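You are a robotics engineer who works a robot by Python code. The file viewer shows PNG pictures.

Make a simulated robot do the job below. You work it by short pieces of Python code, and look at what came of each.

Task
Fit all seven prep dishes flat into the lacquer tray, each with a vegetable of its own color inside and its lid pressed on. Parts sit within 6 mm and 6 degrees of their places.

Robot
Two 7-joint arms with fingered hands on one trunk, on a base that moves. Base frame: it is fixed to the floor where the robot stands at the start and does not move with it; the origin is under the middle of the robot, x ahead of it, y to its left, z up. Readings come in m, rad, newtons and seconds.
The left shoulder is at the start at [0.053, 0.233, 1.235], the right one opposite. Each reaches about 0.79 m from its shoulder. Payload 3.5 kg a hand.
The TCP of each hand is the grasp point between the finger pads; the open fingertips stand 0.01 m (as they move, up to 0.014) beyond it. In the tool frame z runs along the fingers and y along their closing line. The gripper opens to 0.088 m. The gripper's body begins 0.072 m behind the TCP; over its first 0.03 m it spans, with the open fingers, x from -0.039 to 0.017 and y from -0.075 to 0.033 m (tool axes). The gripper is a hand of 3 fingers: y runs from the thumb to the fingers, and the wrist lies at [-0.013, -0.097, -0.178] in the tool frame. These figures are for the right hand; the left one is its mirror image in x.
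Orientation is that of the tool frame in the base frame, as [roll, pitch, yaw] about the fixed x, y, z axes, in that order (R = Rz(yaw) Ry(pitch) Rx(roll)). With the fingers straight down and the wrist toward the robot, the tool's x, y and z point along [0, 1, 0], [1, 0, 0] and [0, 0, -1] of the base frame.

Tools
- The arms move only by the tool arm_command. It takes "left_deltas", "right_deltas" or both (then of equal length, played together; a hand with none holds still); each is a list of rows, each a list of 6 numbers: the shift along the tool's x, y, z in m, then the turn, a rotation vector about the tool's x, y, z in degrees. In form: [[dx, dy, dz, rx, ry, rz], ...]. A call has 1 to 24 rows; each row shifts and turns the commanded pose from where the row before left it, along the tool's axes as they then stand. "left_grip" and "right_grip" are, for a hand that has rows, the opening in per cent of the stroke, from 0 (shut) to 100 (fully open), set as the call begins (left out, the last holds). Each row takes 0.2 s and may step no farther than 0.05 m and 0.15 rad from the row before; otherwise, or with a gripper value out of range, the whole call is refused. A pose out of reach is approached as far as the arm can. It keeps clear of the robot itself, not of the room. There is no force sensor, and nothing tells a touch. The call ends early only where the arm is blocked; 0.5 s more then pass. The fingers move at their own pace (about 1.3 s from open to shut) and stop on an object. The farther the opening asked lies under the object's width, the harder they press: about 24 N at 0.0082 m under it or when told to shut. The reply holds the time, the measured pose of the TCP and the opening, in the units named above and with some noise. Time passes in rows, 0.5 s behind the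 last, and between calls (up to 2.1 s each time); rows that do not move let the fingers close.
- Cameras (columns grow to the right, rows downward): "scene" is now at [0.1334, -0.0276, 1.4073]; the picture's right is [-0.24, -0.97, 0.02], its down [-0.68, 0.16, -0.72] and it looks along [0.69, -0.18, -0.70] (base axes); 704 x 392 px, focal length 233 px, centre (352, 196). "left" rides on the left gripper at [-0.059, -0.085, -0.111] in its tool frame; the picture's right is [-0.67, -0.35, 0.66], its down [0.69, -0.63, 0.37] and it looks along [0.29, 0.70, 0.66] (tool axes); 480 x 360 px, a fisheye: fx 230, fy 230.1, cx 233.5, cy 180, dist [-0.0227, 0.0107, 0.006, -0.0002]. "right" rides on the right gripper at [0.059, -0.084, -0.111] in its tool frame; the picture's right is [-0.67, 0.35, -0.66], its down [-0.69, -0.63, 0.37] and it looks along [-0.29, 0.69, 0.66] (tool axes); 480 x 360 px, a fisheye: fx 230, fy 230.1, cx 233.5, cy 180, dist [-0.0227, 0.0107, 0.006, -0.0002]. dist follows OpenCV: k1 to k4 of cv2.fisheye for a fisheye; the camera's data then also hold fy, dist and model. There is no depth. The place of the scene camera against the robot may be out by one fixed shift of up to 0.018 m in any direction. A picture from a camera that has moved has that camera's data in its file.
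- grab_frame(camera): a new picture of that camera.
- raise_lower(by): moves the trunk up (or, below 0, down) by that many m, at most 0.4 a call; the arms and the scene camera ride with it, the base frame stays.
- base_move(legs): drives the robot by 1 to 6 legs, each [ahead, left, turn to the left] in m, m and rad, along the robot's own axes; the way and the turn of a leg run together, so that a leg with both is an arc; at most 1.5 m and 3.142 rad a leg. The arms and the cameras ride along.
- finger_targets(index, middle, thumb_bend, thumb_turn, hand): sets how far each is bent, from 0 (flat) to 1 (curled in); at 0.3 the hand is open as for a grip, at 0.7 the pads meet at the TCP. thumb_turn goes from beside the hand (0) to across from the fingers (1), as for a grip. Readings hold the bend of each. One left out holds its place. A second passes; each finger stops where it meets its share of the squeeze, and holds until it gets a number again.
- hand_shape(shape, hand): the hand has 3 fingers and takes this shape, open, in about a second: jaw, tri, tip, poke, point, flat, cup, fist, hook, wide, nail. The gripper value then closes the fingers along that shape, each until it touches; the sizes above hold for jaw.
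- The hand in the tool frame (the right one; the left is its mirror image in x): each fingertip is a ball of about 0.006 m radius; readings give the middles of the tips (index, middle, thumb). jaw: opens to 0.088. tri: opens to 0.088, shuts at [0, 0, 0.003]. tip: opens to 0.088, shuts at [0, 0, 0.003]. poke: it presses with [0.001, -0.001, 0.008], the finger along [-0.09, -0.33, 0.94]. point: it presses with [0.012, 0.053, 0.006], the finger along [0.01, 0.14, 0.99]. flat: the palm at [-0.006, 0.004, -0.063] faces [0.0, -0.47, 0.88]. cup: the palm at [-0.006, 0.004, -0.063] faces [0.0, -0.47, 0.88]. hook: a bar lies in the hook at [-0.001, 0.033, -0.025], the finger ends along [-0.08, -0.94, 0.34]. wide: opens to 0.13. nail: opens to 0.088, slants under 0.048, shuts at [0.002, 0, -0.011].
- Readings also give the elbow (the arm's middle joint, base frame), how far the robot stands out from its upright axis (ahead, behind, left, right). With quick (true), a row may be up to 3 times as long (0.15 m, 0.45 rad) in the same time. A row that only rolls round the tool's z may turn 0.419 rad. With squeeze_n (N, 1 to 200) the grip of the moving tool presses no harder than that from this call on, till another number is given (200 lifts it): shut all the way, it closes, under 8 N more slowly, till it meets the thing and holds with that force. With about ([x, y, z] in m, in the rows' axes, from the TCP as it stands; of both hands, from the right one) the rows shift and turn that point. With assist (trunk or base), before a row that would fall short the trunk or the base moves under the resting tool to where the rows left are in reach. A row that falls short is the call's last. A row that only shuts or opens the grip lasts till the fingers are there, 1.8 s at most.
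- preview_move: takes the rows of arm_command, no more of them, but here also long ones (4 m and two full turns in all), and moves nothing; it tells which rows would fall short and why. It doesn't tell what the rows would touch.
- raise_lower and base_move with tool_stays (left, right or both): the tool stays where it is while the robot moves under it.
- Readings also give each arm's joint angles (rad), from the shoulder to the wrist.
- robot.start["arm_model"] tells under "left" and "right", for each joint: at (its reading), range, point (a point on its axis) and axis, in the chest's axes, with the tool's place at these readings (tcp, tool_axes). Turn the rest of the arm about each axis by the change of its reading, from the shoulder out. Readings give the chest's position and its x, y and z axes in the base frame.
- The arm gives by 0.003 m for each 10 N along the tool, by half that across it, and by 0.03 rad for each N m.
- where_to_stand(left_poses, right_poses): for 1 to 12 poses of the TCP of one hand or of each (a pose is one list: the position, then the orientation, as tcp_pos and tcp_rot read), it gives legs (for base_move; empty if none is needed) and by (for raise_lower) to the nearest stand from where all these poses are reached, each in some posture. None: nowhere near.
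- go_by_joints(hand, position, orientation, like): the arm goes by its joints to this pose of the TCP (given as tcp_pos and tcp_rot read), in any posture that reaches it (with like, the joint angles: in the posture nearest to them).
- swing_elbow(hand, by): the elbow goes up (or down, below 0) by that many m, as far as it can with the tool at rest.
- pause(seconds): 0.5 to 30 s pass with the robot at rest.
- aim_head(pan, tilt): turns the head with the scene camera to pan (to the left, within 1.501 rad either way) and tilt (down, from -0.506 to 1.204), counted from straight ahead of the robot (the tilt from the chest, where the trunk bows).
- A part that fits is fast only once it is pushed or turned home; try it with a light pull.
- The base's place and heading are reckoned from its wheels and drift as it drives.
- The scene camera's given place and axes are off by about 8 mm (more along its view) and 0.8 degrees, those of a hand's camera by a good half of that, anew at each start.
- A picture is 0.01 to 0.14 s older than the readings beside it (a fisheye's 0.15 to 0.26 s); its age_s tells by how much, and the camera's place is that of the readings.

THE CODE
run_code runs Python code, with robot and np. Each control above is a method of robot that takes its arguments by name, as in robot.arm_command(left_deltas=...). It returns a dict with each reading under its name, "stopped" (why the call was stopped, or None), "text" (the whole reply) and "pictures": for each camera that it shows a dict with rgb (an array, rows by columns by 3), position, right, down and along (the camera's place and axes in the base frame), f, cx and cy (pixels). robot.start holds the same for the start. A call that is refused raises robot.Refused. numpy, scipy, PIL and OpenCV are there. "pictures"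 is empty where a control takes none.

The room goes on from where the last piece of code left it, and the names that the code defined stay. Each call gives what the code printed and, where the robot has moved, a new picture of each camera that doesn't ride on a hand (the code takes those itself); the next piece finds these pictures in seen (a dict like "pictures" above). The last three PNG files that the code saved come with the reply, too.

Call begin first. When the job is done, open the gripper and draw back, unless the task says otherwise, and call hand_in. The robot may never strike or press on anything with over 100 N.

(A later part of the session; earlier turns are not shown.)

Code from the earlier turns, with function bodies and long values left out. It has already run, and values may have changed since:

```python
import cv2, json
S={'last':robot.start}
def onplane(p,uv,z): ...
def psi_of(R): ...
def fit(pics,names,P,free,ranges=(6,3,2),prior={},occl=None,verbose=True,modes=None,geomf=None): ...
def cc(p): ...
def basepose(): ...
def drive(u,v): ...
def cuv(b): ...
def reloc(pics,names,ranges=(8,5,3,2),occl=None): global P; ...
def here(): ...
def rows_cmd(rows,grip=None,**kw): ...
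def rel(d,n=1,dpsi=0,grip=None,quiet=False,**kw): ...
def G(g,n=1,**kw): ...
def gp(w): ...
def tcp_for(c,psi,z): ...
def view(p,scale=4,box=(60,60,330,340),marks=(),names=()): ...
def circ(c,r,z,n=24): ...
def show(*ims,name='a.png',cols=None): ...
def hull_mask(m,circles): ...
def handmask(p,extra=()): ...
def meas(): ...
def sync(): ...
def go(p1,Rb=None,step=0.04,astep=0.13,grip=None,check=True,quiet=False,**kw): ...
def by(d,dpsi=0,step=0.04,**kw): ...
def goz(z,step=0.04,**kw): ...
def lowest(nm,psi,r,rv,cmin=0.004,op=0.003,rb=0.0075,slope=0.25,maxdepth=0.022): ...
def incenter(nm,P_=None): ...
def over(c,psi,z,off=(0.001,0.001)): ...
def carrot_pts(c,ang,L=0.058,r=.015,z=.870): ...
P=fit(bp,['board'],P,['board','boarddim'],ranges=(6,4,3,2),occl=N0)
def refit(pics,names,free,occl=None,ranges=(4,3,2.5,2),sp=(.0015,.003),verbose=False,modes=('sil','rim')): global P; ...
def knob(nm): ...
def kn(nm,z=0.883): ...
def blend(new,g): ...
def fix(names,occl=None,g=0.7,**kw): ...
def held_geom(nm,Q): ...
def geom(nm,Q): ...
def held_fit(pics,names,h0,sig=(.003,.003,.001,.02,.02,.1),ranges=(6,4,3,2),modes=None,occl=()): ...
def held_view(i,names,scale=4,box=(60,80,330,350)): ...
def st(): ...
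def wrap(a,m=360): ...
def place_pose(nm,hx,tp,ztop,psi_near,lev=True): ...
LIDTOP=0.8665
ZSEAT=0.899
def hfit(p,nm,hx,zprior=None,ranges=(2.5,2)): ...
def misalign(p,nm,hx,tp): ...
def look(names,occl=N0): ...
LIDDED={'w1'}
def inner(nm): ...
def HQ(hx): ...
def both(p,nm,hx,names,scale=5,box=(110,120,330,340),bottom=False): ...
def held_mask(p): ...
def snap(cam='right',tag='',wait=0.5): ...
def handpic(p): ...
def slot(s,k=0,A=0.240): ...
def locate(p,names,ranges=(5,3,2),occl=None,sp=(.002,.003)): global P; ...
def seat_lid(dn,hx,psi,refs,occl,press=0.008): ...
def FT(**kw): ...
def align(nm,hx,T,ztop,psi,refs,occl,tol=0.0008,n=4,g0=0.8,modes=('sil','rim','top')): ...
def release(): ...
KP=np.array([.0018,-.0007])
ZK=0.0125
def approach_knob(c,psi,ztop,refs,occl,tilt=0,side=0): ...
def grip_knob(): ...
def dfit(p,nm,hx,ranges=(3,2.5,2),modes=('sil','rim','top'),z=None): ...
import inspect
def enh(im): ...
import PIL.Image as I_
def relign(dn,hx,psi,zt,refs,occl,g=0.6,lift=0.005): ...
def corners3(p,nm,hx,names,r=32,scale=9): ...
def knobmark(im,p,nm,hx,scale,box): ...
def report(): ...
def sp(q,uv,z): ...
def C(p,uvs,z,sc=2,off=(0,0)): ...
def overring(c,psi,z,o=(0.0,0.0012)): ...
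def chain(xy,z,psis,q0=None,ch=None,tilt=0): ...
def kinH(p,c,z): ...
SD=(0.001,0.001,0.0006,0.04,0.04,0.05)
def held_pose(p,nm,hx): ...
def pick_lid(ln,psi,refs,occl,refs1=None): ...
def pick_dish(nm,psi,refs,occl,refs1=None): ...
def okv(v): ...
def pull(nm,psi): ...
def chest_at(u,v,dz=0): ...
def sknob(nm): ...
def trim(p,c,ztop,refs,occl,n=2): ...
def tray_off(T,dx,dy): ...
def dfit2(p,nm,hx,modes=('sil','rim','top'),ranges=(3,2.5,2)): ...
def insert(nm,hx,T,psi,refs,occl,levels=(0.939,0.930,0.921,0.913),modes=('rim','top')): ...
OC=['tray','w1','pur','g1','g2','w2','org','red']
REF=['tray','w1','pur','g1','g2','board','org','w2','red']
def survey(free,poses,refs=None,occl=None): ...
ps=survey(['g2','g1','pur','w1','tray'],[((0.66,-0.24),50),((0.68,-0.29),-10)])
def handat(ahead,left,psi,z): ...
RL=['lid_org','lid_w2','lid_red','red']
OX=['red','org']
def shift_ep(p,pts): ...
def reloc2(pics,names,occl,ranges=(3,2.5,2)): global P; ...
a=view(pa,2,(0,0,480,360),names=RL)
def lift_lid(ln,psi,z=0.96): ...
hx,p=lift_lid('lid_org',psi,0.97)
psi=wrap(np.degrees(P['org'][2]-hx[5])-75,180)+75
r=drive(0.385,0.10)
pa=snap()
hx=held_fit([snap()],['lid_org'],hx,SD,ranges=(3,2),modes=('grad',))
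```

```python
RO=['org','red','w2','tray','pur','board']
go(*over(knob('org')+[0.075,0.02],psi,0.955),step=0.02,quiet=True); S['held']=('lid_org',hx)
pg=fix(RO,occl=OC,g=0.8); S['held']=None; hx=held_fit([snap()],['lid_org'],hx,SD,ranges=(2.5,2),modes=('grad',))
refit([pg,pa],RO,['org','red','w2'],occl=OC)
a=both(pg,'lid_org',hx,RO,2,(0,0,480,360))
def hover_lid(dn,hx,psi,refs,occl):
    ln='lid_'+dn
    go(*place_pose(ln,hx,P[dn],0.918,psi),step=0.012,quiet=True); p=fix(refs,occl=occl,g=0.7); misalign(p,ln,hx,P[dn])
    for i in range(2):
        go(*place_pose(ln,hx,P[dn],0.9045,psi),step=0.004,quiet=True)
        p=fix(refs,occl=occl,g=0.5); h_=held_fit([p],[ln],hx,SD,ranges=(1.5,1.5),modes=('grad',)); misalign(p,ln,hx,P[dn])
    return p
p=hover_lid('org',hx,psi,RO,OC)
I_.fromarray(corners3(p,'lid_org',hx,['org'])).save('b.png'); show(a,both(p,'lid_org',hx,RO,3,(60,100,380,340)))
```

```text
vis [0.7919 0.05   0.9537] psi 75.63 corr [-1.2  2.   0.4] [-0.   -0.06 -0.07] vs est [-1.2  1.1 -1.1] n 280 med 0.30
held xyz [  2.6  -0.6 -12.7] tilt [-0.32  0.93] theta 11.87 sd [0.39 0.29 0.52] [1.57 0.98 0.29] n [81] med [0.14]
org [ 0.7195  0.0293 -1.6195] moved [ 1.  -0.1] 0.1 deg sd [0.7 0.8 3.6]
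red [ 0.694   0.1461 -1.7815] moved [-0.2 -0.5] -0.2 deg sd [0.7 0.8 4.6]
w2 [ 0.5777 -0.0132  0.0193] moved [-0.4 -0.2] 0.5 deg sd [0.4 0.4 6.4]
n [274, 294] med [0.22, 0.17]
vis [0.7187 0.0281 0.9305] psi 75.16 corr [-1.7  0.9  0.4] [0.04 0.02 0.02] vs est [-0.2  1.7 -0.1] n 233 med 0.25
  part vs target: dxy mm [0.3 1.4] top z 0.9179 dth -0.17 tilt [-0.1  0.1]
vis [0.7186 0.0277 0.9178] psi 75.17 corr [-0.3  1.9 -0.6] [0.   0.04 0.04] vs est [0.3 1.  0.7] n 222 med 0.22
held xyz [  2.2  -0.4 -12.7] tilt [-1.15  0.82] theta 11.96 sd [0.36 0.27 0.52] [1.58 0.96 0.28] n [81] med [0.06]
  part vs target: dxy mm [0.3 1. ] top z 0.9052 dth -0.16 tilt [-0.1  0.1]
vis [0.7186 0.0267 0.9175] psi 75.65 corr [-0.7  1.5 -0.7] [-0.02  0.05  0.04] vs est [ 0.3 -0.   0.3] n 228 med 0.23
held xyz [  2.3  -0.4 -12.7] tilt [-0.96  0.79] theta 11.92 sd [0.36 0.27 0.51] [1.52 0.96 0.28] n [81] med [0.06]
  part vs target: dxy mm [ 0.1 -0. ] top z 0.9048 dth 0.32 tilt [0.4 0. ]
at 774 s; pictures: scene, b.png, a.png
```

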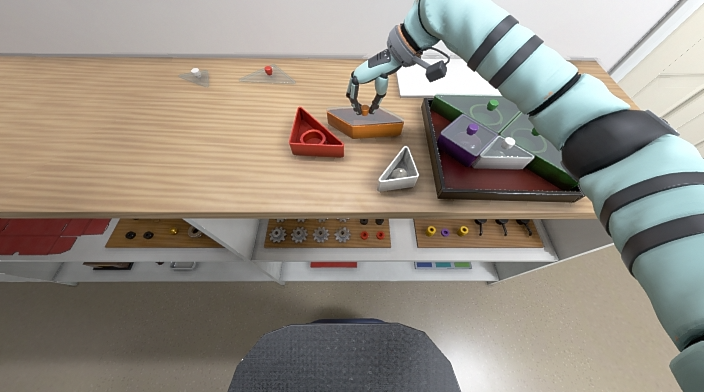

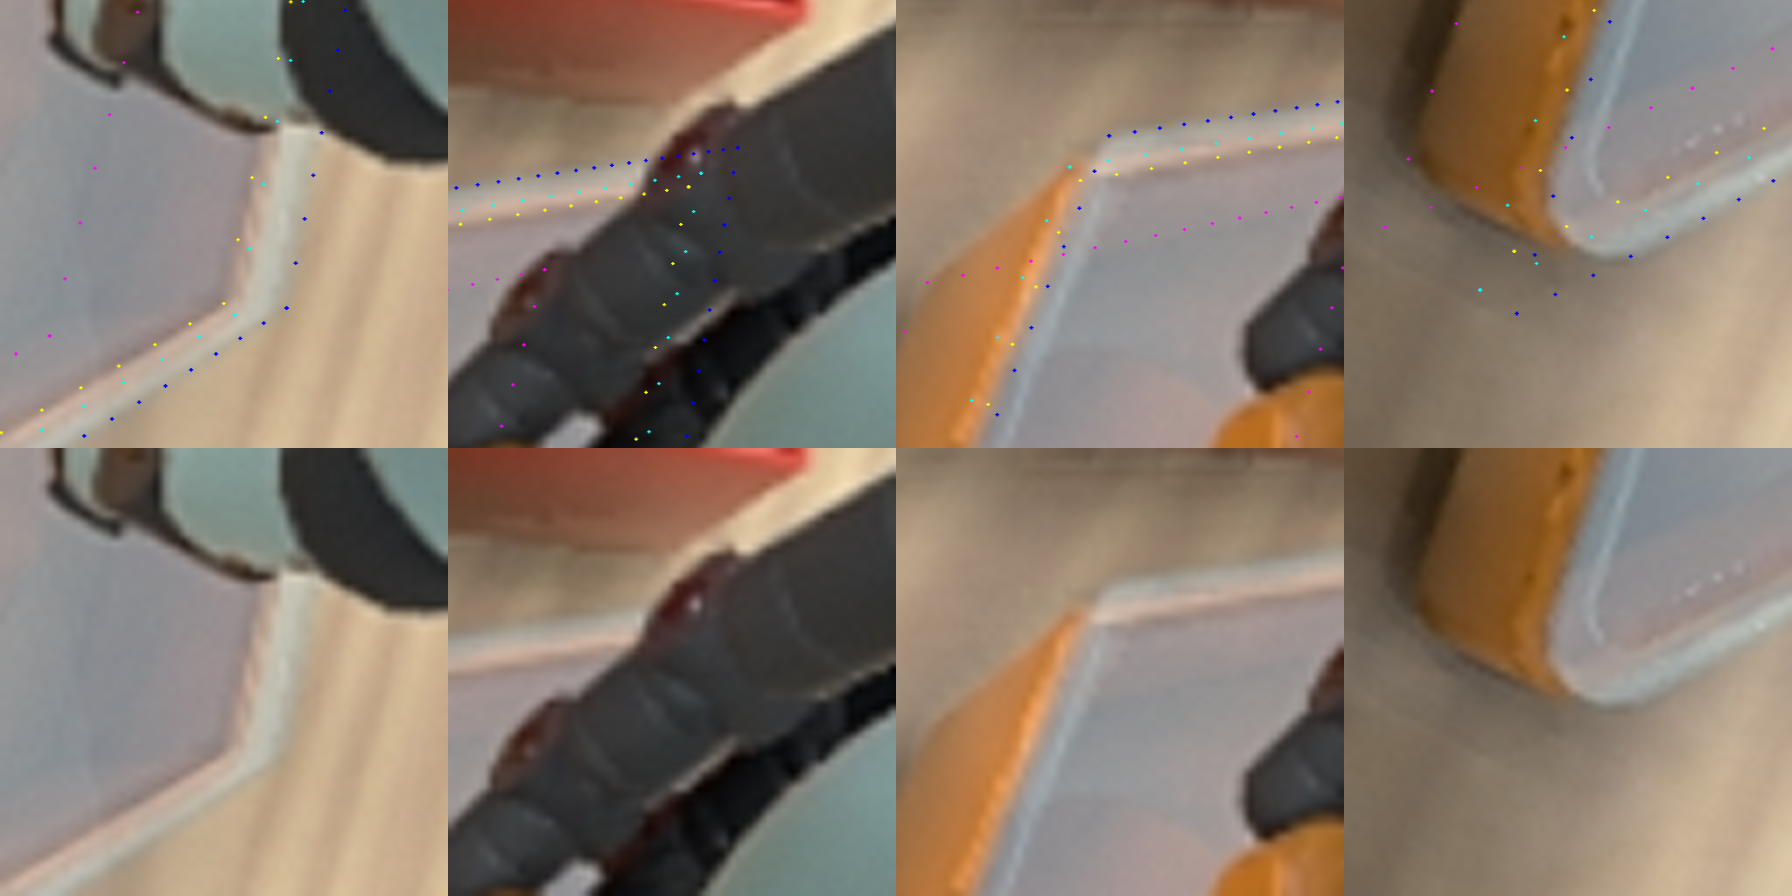

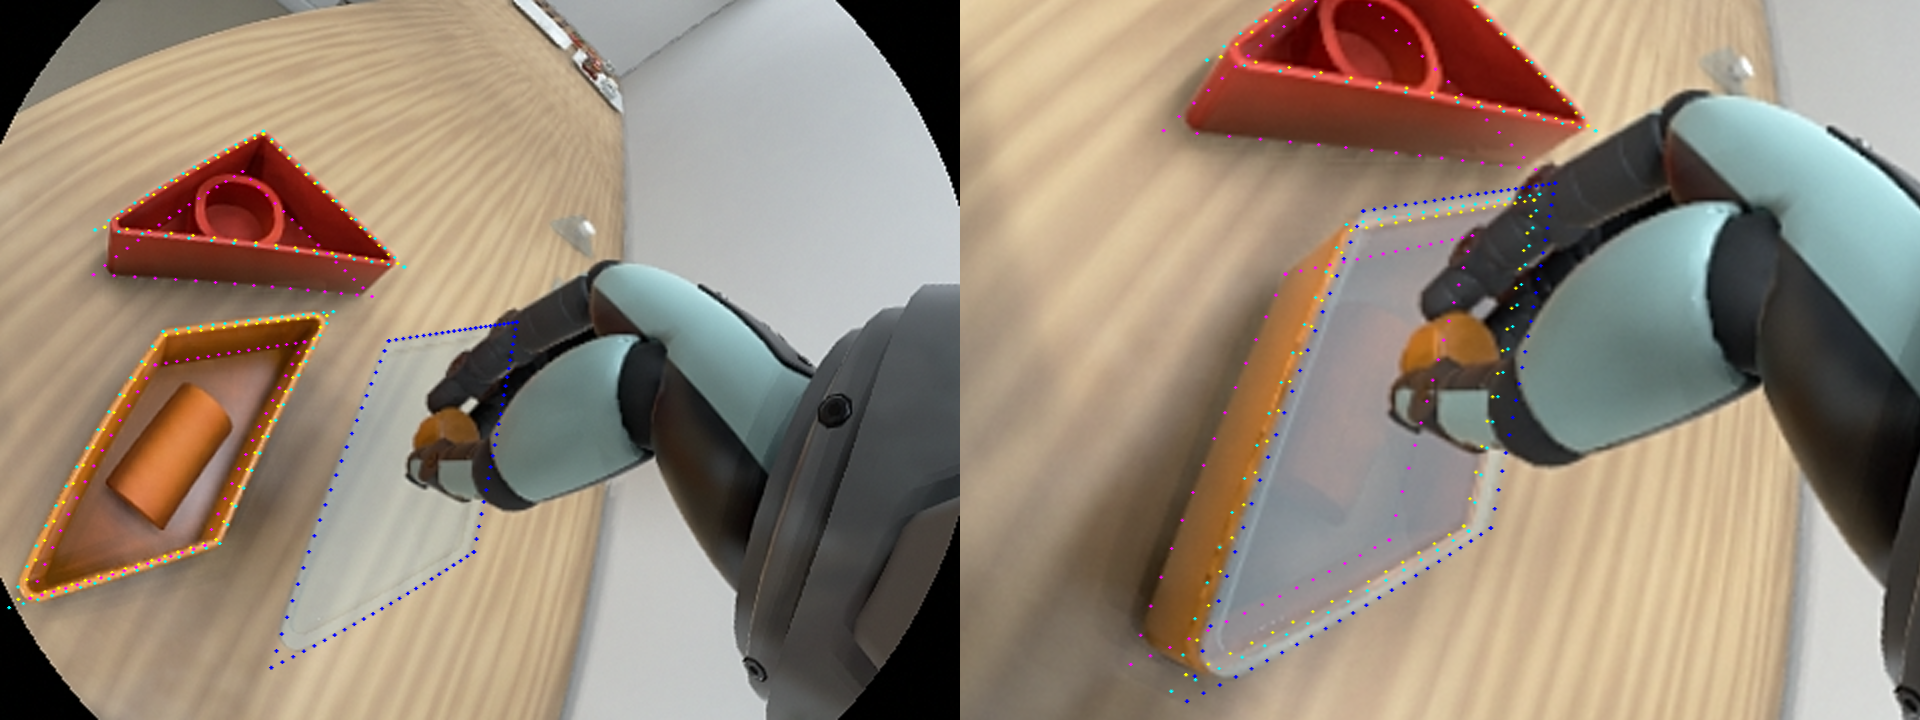

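```python
def drop_in(dn,hx,psi,refs,occl):
    ln='lid_'+dn
    go(*place_pose(ln,hx,P[dn],0.9045,psi),quiet=True)
    by([0,0,-0.0055],step=0.002,quiet=True); LIDDED.add(dn); q1=look(refs,occl); misalign(q1,ln,hx,P[dn])
    by([0,0,-0.003],step=0.002,quiet=True); q2=look(refs,occl)
    a=[corners3(q,ln,hx,[dn],scale=8) for q in (q1,q2)]
    I_.fromarray(np.vstack([x[x.shape[0]//2:] for x in a])).save('a.png')
def press_home(dn,hx,refs,occl):
    by([0,0,-0.004],step=0.002,quiet=True); q2=look(refs,occl)
    by([0,0,-0.004],step=0.002,quiet=True); q3=look(refs,occl); st()
    by([0,0,0.011],step=0.003,quiet=True); q4=look(refs,occl)
    x=corners3(q3,'lid_'+dn,hx,[dn],scale=8); I_.fromarray(x[x.shape[0]//2:]).save('b.png')
    release(); goz(0.97,quiet=True); p=fix(refs,occl=occl,g=0.6)
    refit([p],refs,[dn],occl=occl,modes=('sil','rim','grad')); return p
drop_in('org',hx,psi,RO,OC)
```

```text
vis [0.7181 0.0279 0.9134] psi 75.22 corr [-0.6  2.   0.4] [-0.03  0.05  0.1 ] vs est [-0.3  1.2  1.8] n 217 med 0.22
   cmd z 0.9117  give 1.8 mm
  part vs target: dxy mm [-0.3  1.2] top z 0.9008 dth -0.11 tilt [-0.1 -0.3]
vis [0.7177 0.0286 0.9118] psi 75.14 corr [-0.3  1.6 -0.5] [ 0.04  0.06 -0.08] vs est [-0.6  1.8  3.1] n 222 med 0.27
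   cmd z 0.9087  give 3.1 mm
at 777 s; pictures: scene, a.png
```

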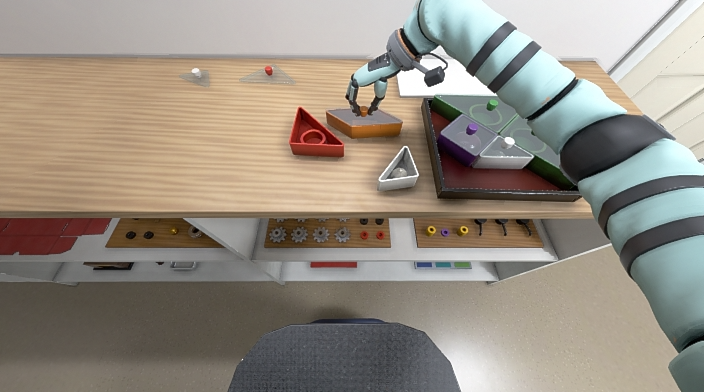

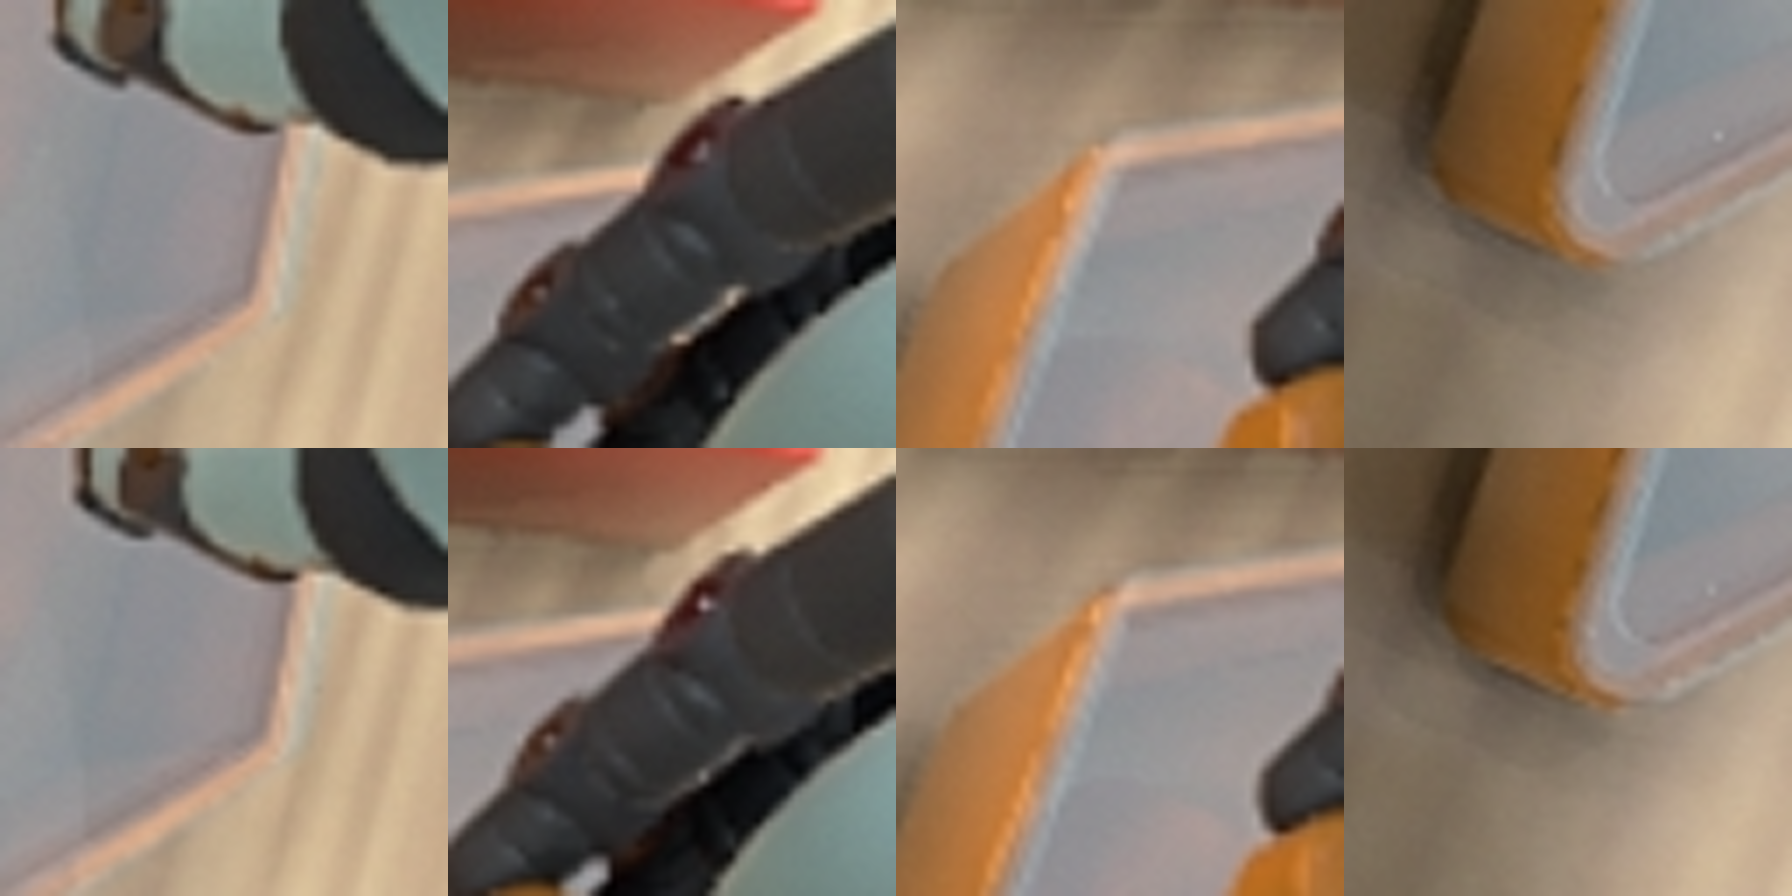

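```python
p=press_home('org',hx,RO,OC); show(view(p,4,(20,80,330,360),names=[]))
```

```text
vis [0.7177 0.029  0.9102] psi 75.01 corr [-1.4  1.1 -1. ] [ 0.03  0.07 -0.05] vs est [-0.7  2.3  5.6] n 206 med 0.34
   cmd z 0.9047  give 5.6 mm
vis [0.7173 0.0287 0.9095] psi 74.98 corr [-1.8  2.9 -1.2] [ 0.06  0.01 -0.13] vs est [-1.   2.   8.8] n 196 med 0.28
   cmd z 0.9007  give 8.8 mm
t 779.6 w 0.0105 [0.62, 0.61, 0.67, 1.0] [[5.5, 15.0, 3.6], [-9.8, 15.1, 4.0], [-3.0, -9.9, 2.2]]
vis [0.7171 0.0281 0.9101] psi 75.07 corr [-1.7  1.5 -1.5] [-0.    0.02 -0.1 ] vs est [-1.3  1.3 -1.5] n 220 med 0.35
   cmd z 0.9117  give -1.5 mm
t 782.4 w 0.0232 [0.6, 0.6, 0.57, 1.0] [[4.8, 14.6, 3.3], [-10.1, 16.4, 5.0], [-4.7, -21.2, 2.5]]
t 783.6 w 0.0353 [0.53, 0.55, 0.53, 1.0] [[5.0, 24.0, 3.8], [-8.9, 22.7, 2.8], [-5.4, -25.6, 2.1]]
vis [0.7175 0.0272 0.9696] psi 75.06 corr [-0.8  0.6 -1.6] [ 0.03  0.01 -0.19] vs est [-0.8  0.4 -0.4] n 278 med 0.32
org [ 0.7202  0.0296 -1.6064] moved [0.6 0.3] 0.8 deg sd [0.4 0.4 3.8]
n [278] med [0.19]
at 786 s; pictures: scene, b.png, a.png
```

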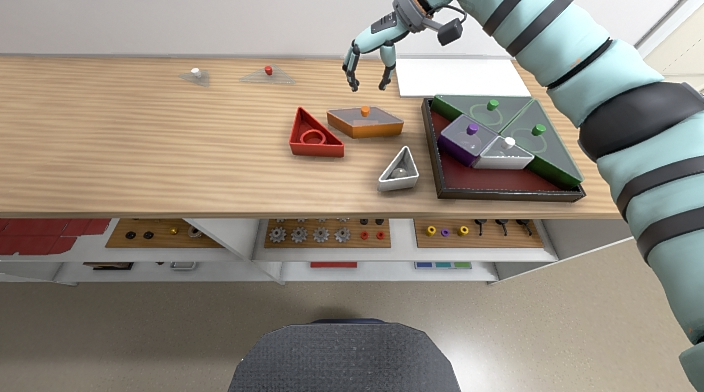

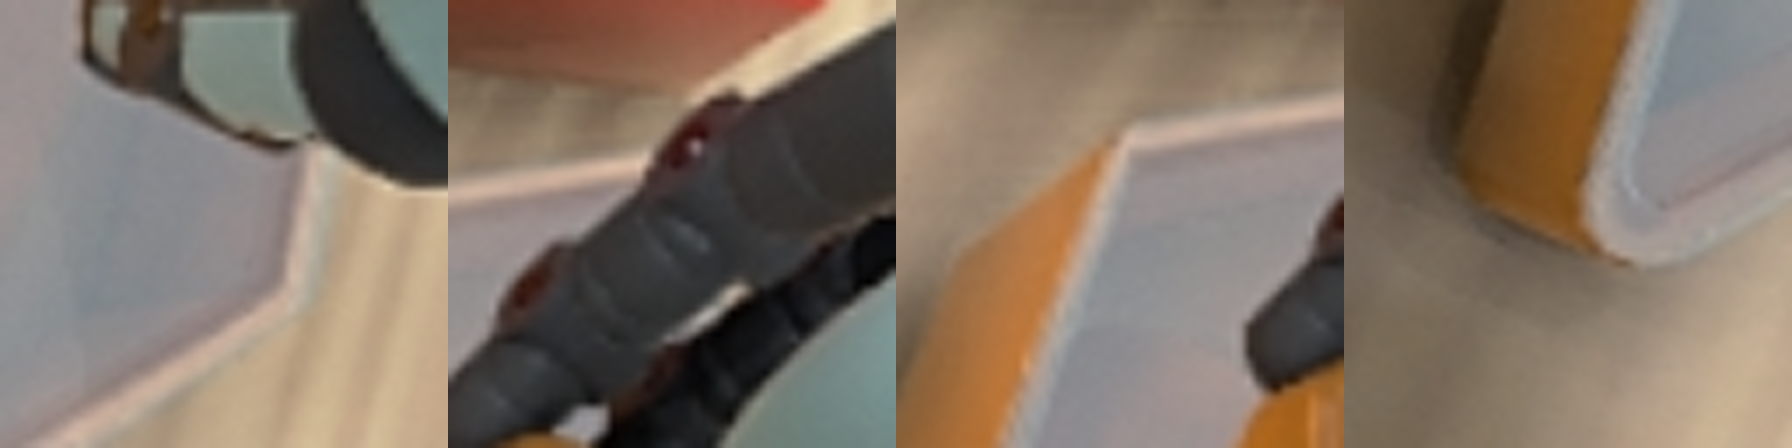

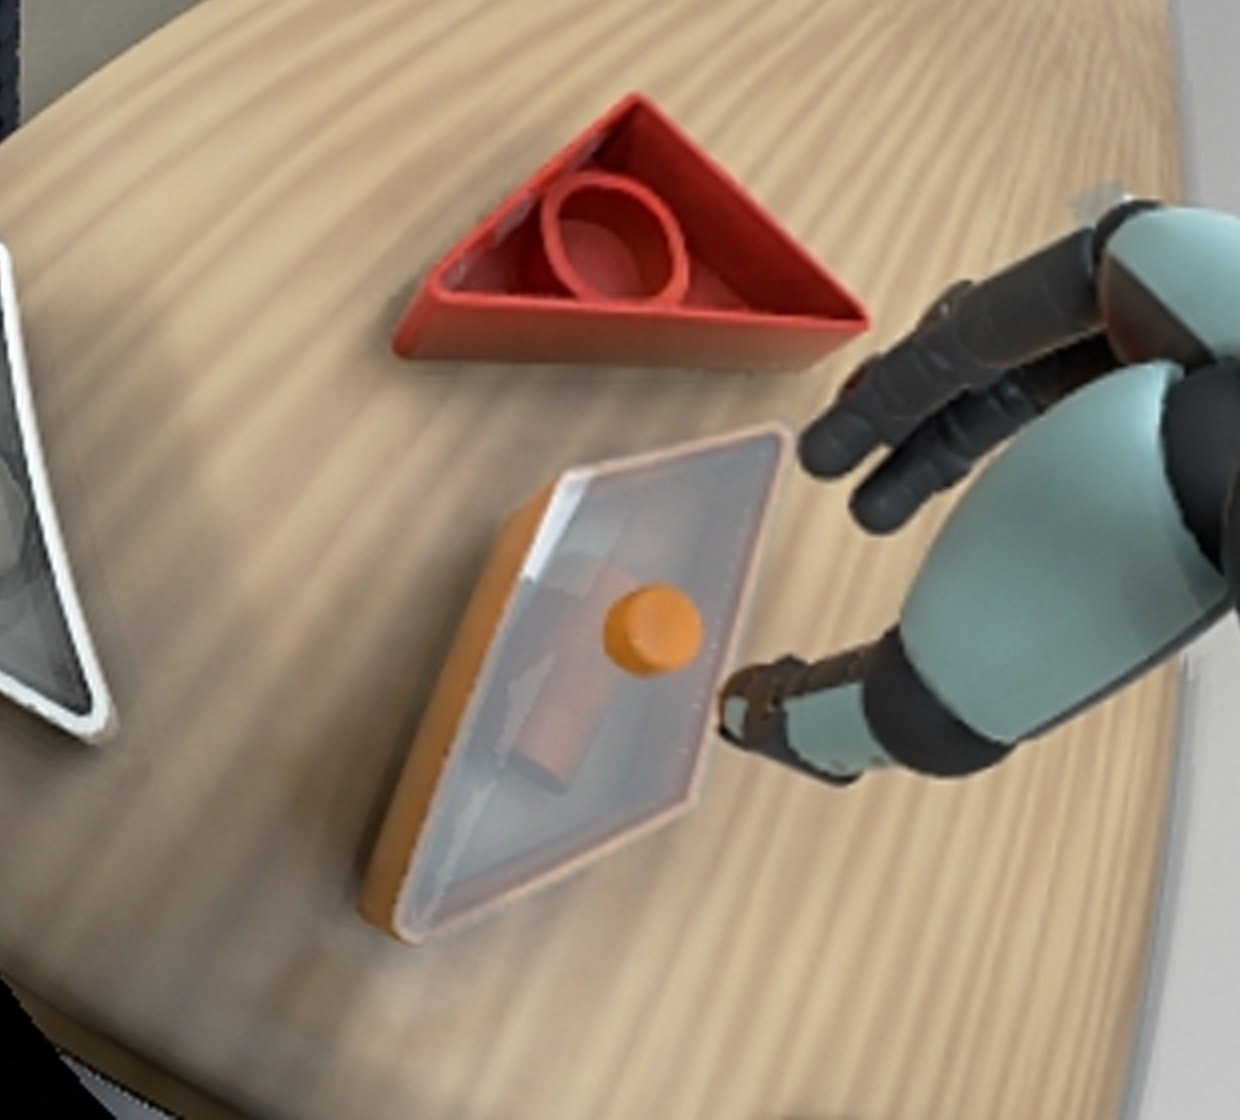

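```python
psi=75
p,v=pick_dish('org',psi,RO,OC); p,v=trim(p,knob('org'),ZSEAT,RO,OC)
assert okv(v)
hx,ims=pull('org',psi); show(*ims)
```

```text
go [0.7195 0.0308 0.97  ] psi 75.0 read-err [ 0.1 -1.5  0.3] [ 0.13 -0.2   0.15] w 0.0359 elb 1.07
vis [0.7193 0.0306 0.9698] psi 75.22 corr [-1.3  0.6  0.1] [ 0.    0.02 -0.  ] vs est [-0.2 -0.2 -0.2] n 300 med 0.17
org [ 0.7203  0.0296 -1.6061] moved [0.1 0. ] 0.0 deg sd [0.4 0.4 3.6]
n [299] med [0.17]
vis [0.7197 0.0284 0.9404] psi 75.25 corr [-1.   2.  -0.4] [0.03 0.   0.03] vs est [ 0.6  0.3 -1.1] n 280 med 0.19
vis [0.719  0.0286 0.9299] psi 74.74 corr [-0.6  2.6 -0.4] [ 0.05 -0.02  0.06] vs est [-0.1  0.5  1.4] n 268 med 0.20
vis [0.7184 0.0289 0.9107] psi 74.72 corr [ 0.  2. -1.] [ 0.03 -0.03  0.04] vs est [-0.6  0.8 -0.8] n 238 med 0.28
knob in H [  1.2  -1.6 -11.7]
knob in H [  1.2  -1.6 -11.7]
t 792.1 w 0.0242 [0.6, 0.6, 0.56, 1.0] [[4.8, 17.3, 3.1], [-9.1, 17.5, 3.0], [1.5, -20.6, 1.6]]
t 793.4 w 0.0107 [0.62, 0.62, 0.68, 1.0] [[4.8, 14.7, 4.1], [-8.8, 14.4, 4.0], [0.5, -11.8, 2.7]]
t 793.9 w 0.0101 [0.61, 0.62, 0.69, 1.0] [[5.2, 13.7, 3.8], [-8.8, 14.4, 4.0], [0.1, -9.3, 3.8]]
held xyz [  2.8  -1.5 -12.1] tilt [ 0.61 -0.27] theta -166.96 sd [0.4 0.3 0.5] [0.5 0.9 0.3] n 84 med 0.12
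held xyz [  2.1  -1.6 -12. ] tilt [ 0.24 -0.5 ] theta -166.87 sd [0.4 0.3 0.6] [0.5 0.9 0.3] n 90 med 0.17
held xyz [  2.1  -1.6 -11.9] tilt [ 0.26 -0.55] theta -166.86 sd [0.4 0.3 0.6] [0.5 0.9 0.3] n 90 med 0.16
t 797.0 w 0.0101 [0.61, 0.62, 0.7, 1.0] [[4.6, 14.4, 4.1], [-8.6, 14.6, 3.6], [0.1, -9.3, 3.8]]
at 797 s; pictures: scene, a.png
```

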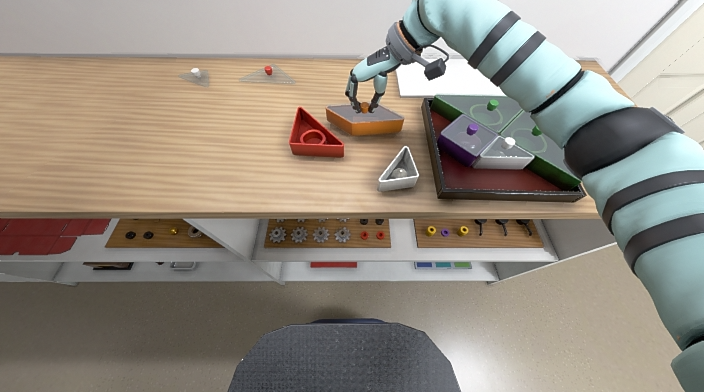

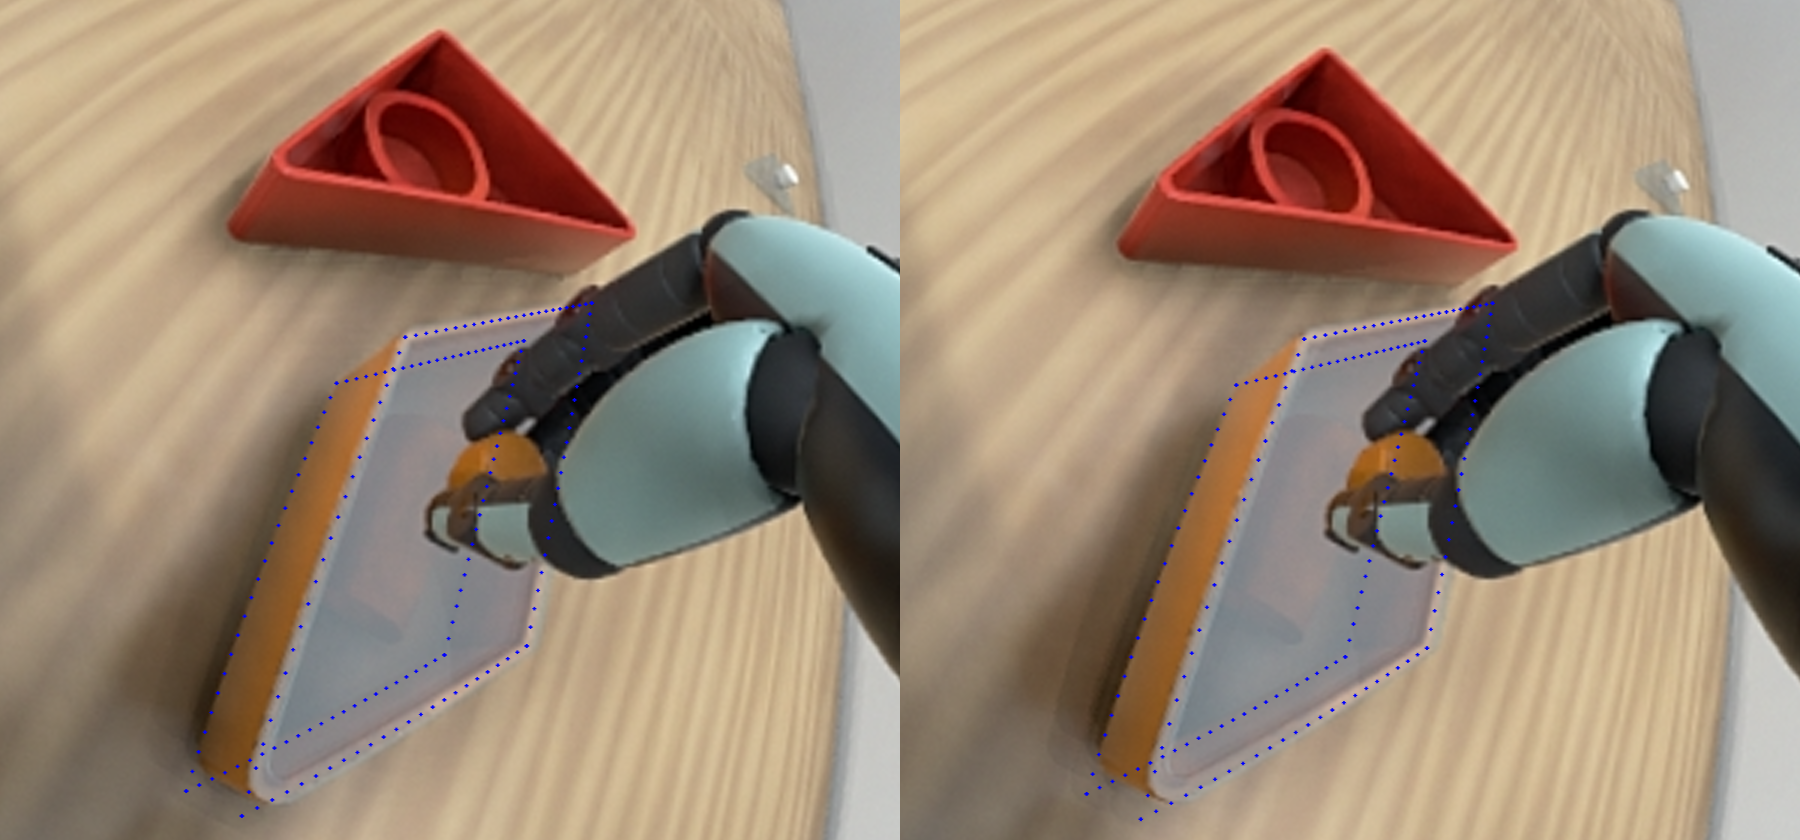

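```python
S['zk']=-0.012
goz(0.945,step=0.007,quiet=True); goz(0.985,step=0.012,quiet=True)
T=tray_off(slot('P'),-0.35,-0.7); psi=wrap(np.degrees(T[2]-hx[5])-70,180)+70; print(psi)
go(*place_pose('org',hx,T,0.973,psi),step=0.015,astep=0.06)
OC2=['tray','w1','pur','g1','g2','w2','red']; REF2=['tray','w1','pur','g1','g2','board','w2','red']
p=fix(REF2,occl=OC2,g=0.8); hx=dfit(p,'org',hx); misalign(p,'org',hx,T)
hx,p=align('org',hx,T,0.952,psi,REF2,OC2); st()
P['org']=T.copy(); P['org_z']=np.array([0.008])
show(both(p,'org',hx,['tray','w1','pur','g2'],4,(20,40,380,360),True))
```

```text
66.77685871901588
go [ 0.5261 -0.2408  0.985 ] psi 66.8 read-err [-0.9 -2.8  0.5] [0.23 0.04 0.27] w 0.0105 elb 1.13
vis [ 0.527  -0.2419  0.984 ] psi 67.17 corr [ 1.1  1.7 -1.2] [-0.09 -0.01  0.09] vs est [ 1.3  0.3 -1.2] n 396 med 0.23
held xyz [  3.2  -1.2 -11.9] tilt [ 0.36 -0.2 ] theta -167.31 sd [0.4 0.3 0.5] [0.6 1.  0.3] n 96 med 0.11
  part vs target: dxy mm [0.9 0.1] top z 0.9721 dth -0.05 tilt [0.3 0.2]
vis [ 0.526  -0.2408  0.9643] psi 67.07 corr [ 0.8  1.7 -1.8] [-0.08 -0.06  0.04] vs est [-0.   1.2  0.4] n 378 med 0.24
held xyz [  3.1  -1.2 -12. ] tilt [ 0.39 -0.39] theta -167.26 sd [0.4 0.3 0.5] [0.6 0.9 0.3] n 99 med 0.13
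  part vs target: dxy mm [-0.1  1.1] top z 0.9523 dth -0.12 tilt [0.2 0. ]
vis [ 0.5258 -0.2418  0.9641] psi 67.05 corr [ 0.6  2.  -0.9] [-0.1  -0.03  0.07] vs est [-0.2  0.1  0.1] n 374 med 0.27
held xyz [  3.1  -1.2 -12.1] tilt [ 0.46 -0.36] theta -167.28 sd [0.4 0.3 0.5] [0.6 0.9 0.3] n 99 med 0.13
  part vs target: dxy mm [-0.2  0.1] top z 0.9520 dth -0.14 tilt [-0.  0.]
t 807.8 w 0.0105 [0.61, 0.62, 0.7, 1.0] [[4.6, 14.4, 4.1], [-8.6, 14.6, 3.6], [0.1, -9.3, 3.8]]
at 808 s; pictures: scene, a.png
```

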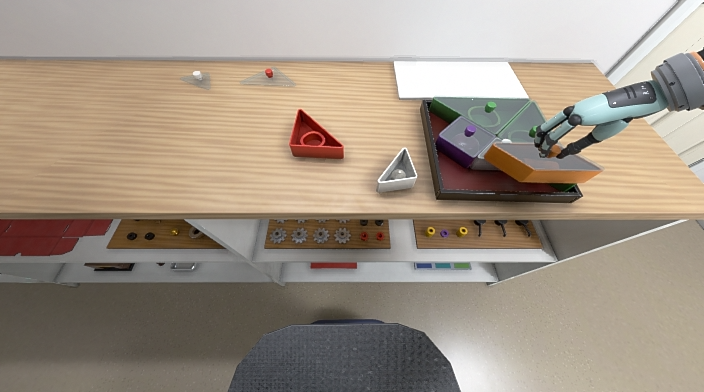

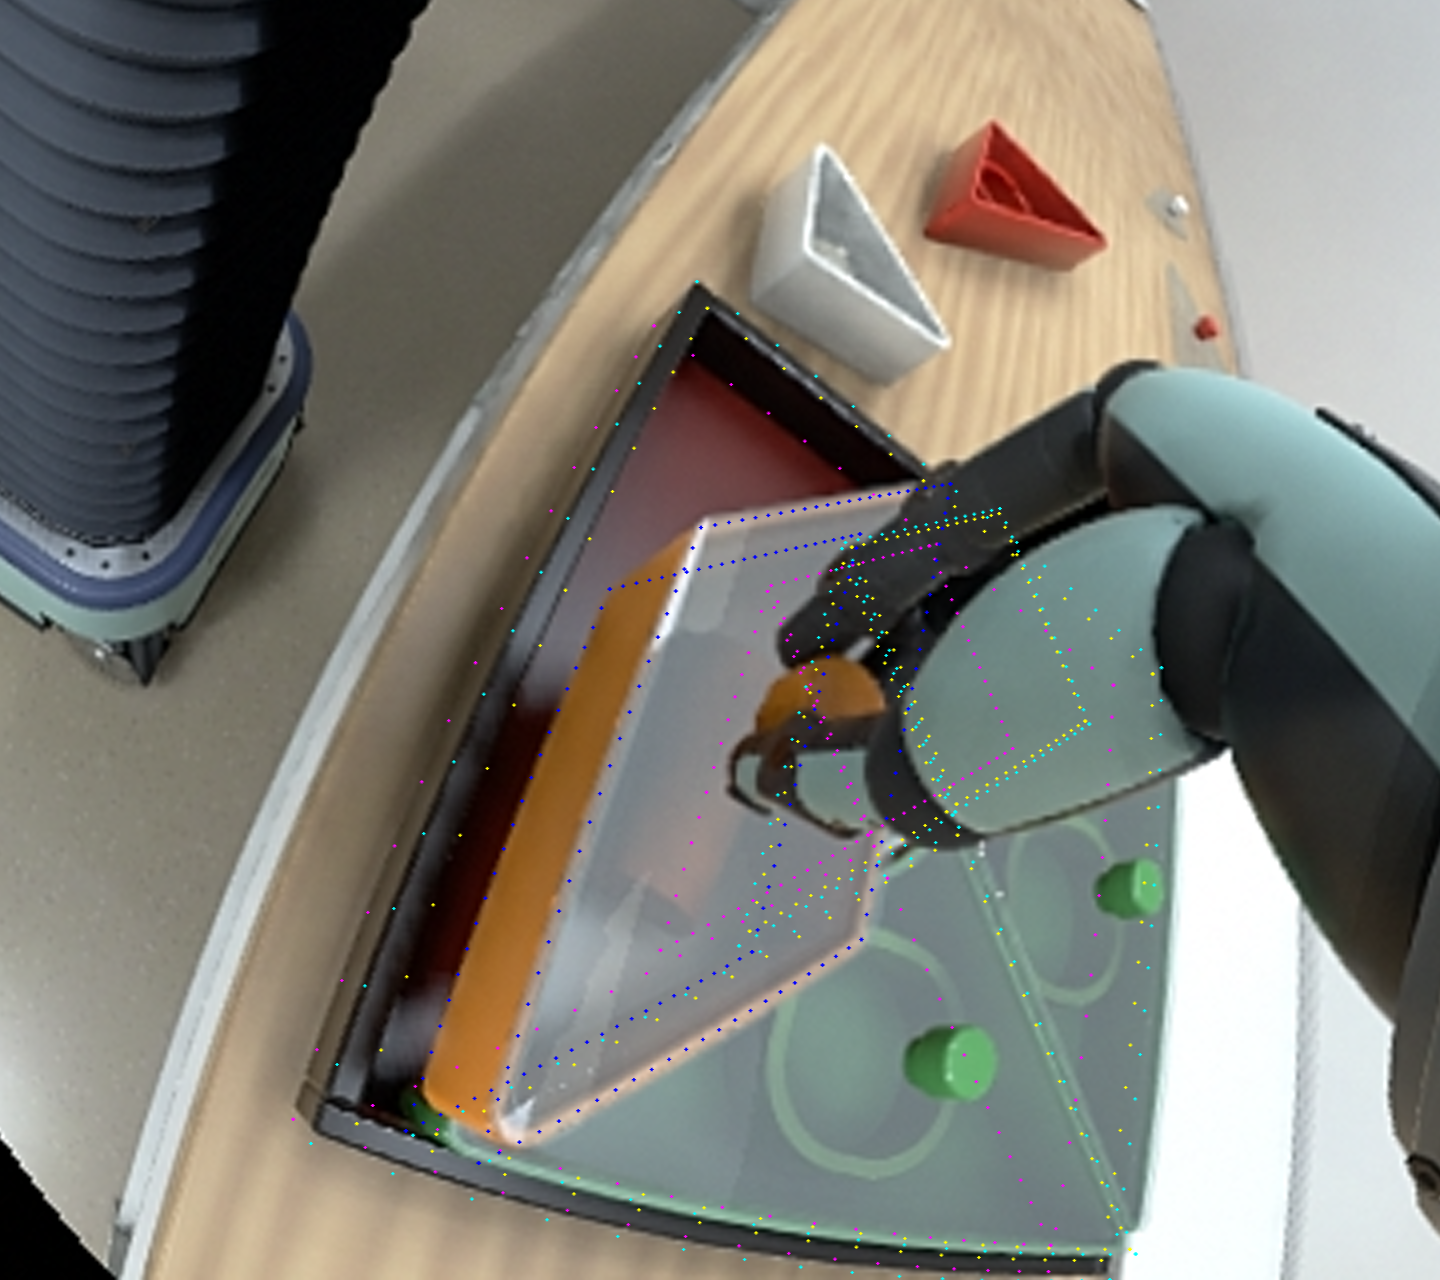

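```python
a=view(p,7,(70,230,200,360),names=['tray','g2']); b=cv2.resize(p['rgb'][230:360,70:200],None,fx=7,fy=7,interpolation=cv2.INTER_CUBIC)
g=lambda x:(255*(x/255.)**0.6).astype(np.uint8)
c=view(p,7,(130,100,260,230),names=['tray','g2']); d=view(ps[0],7,(0,230,130,360),names=['tray','g2'])
I_.fromarray(np.vstack([np.hstack([g(a),g(b)]),np.hstack([g(c),g(d)])])).save('a.png')
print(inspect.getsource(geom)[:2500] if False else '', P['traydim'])
```

```text
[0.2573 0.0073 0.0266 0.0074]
at 808 s; pictures: a.png
```

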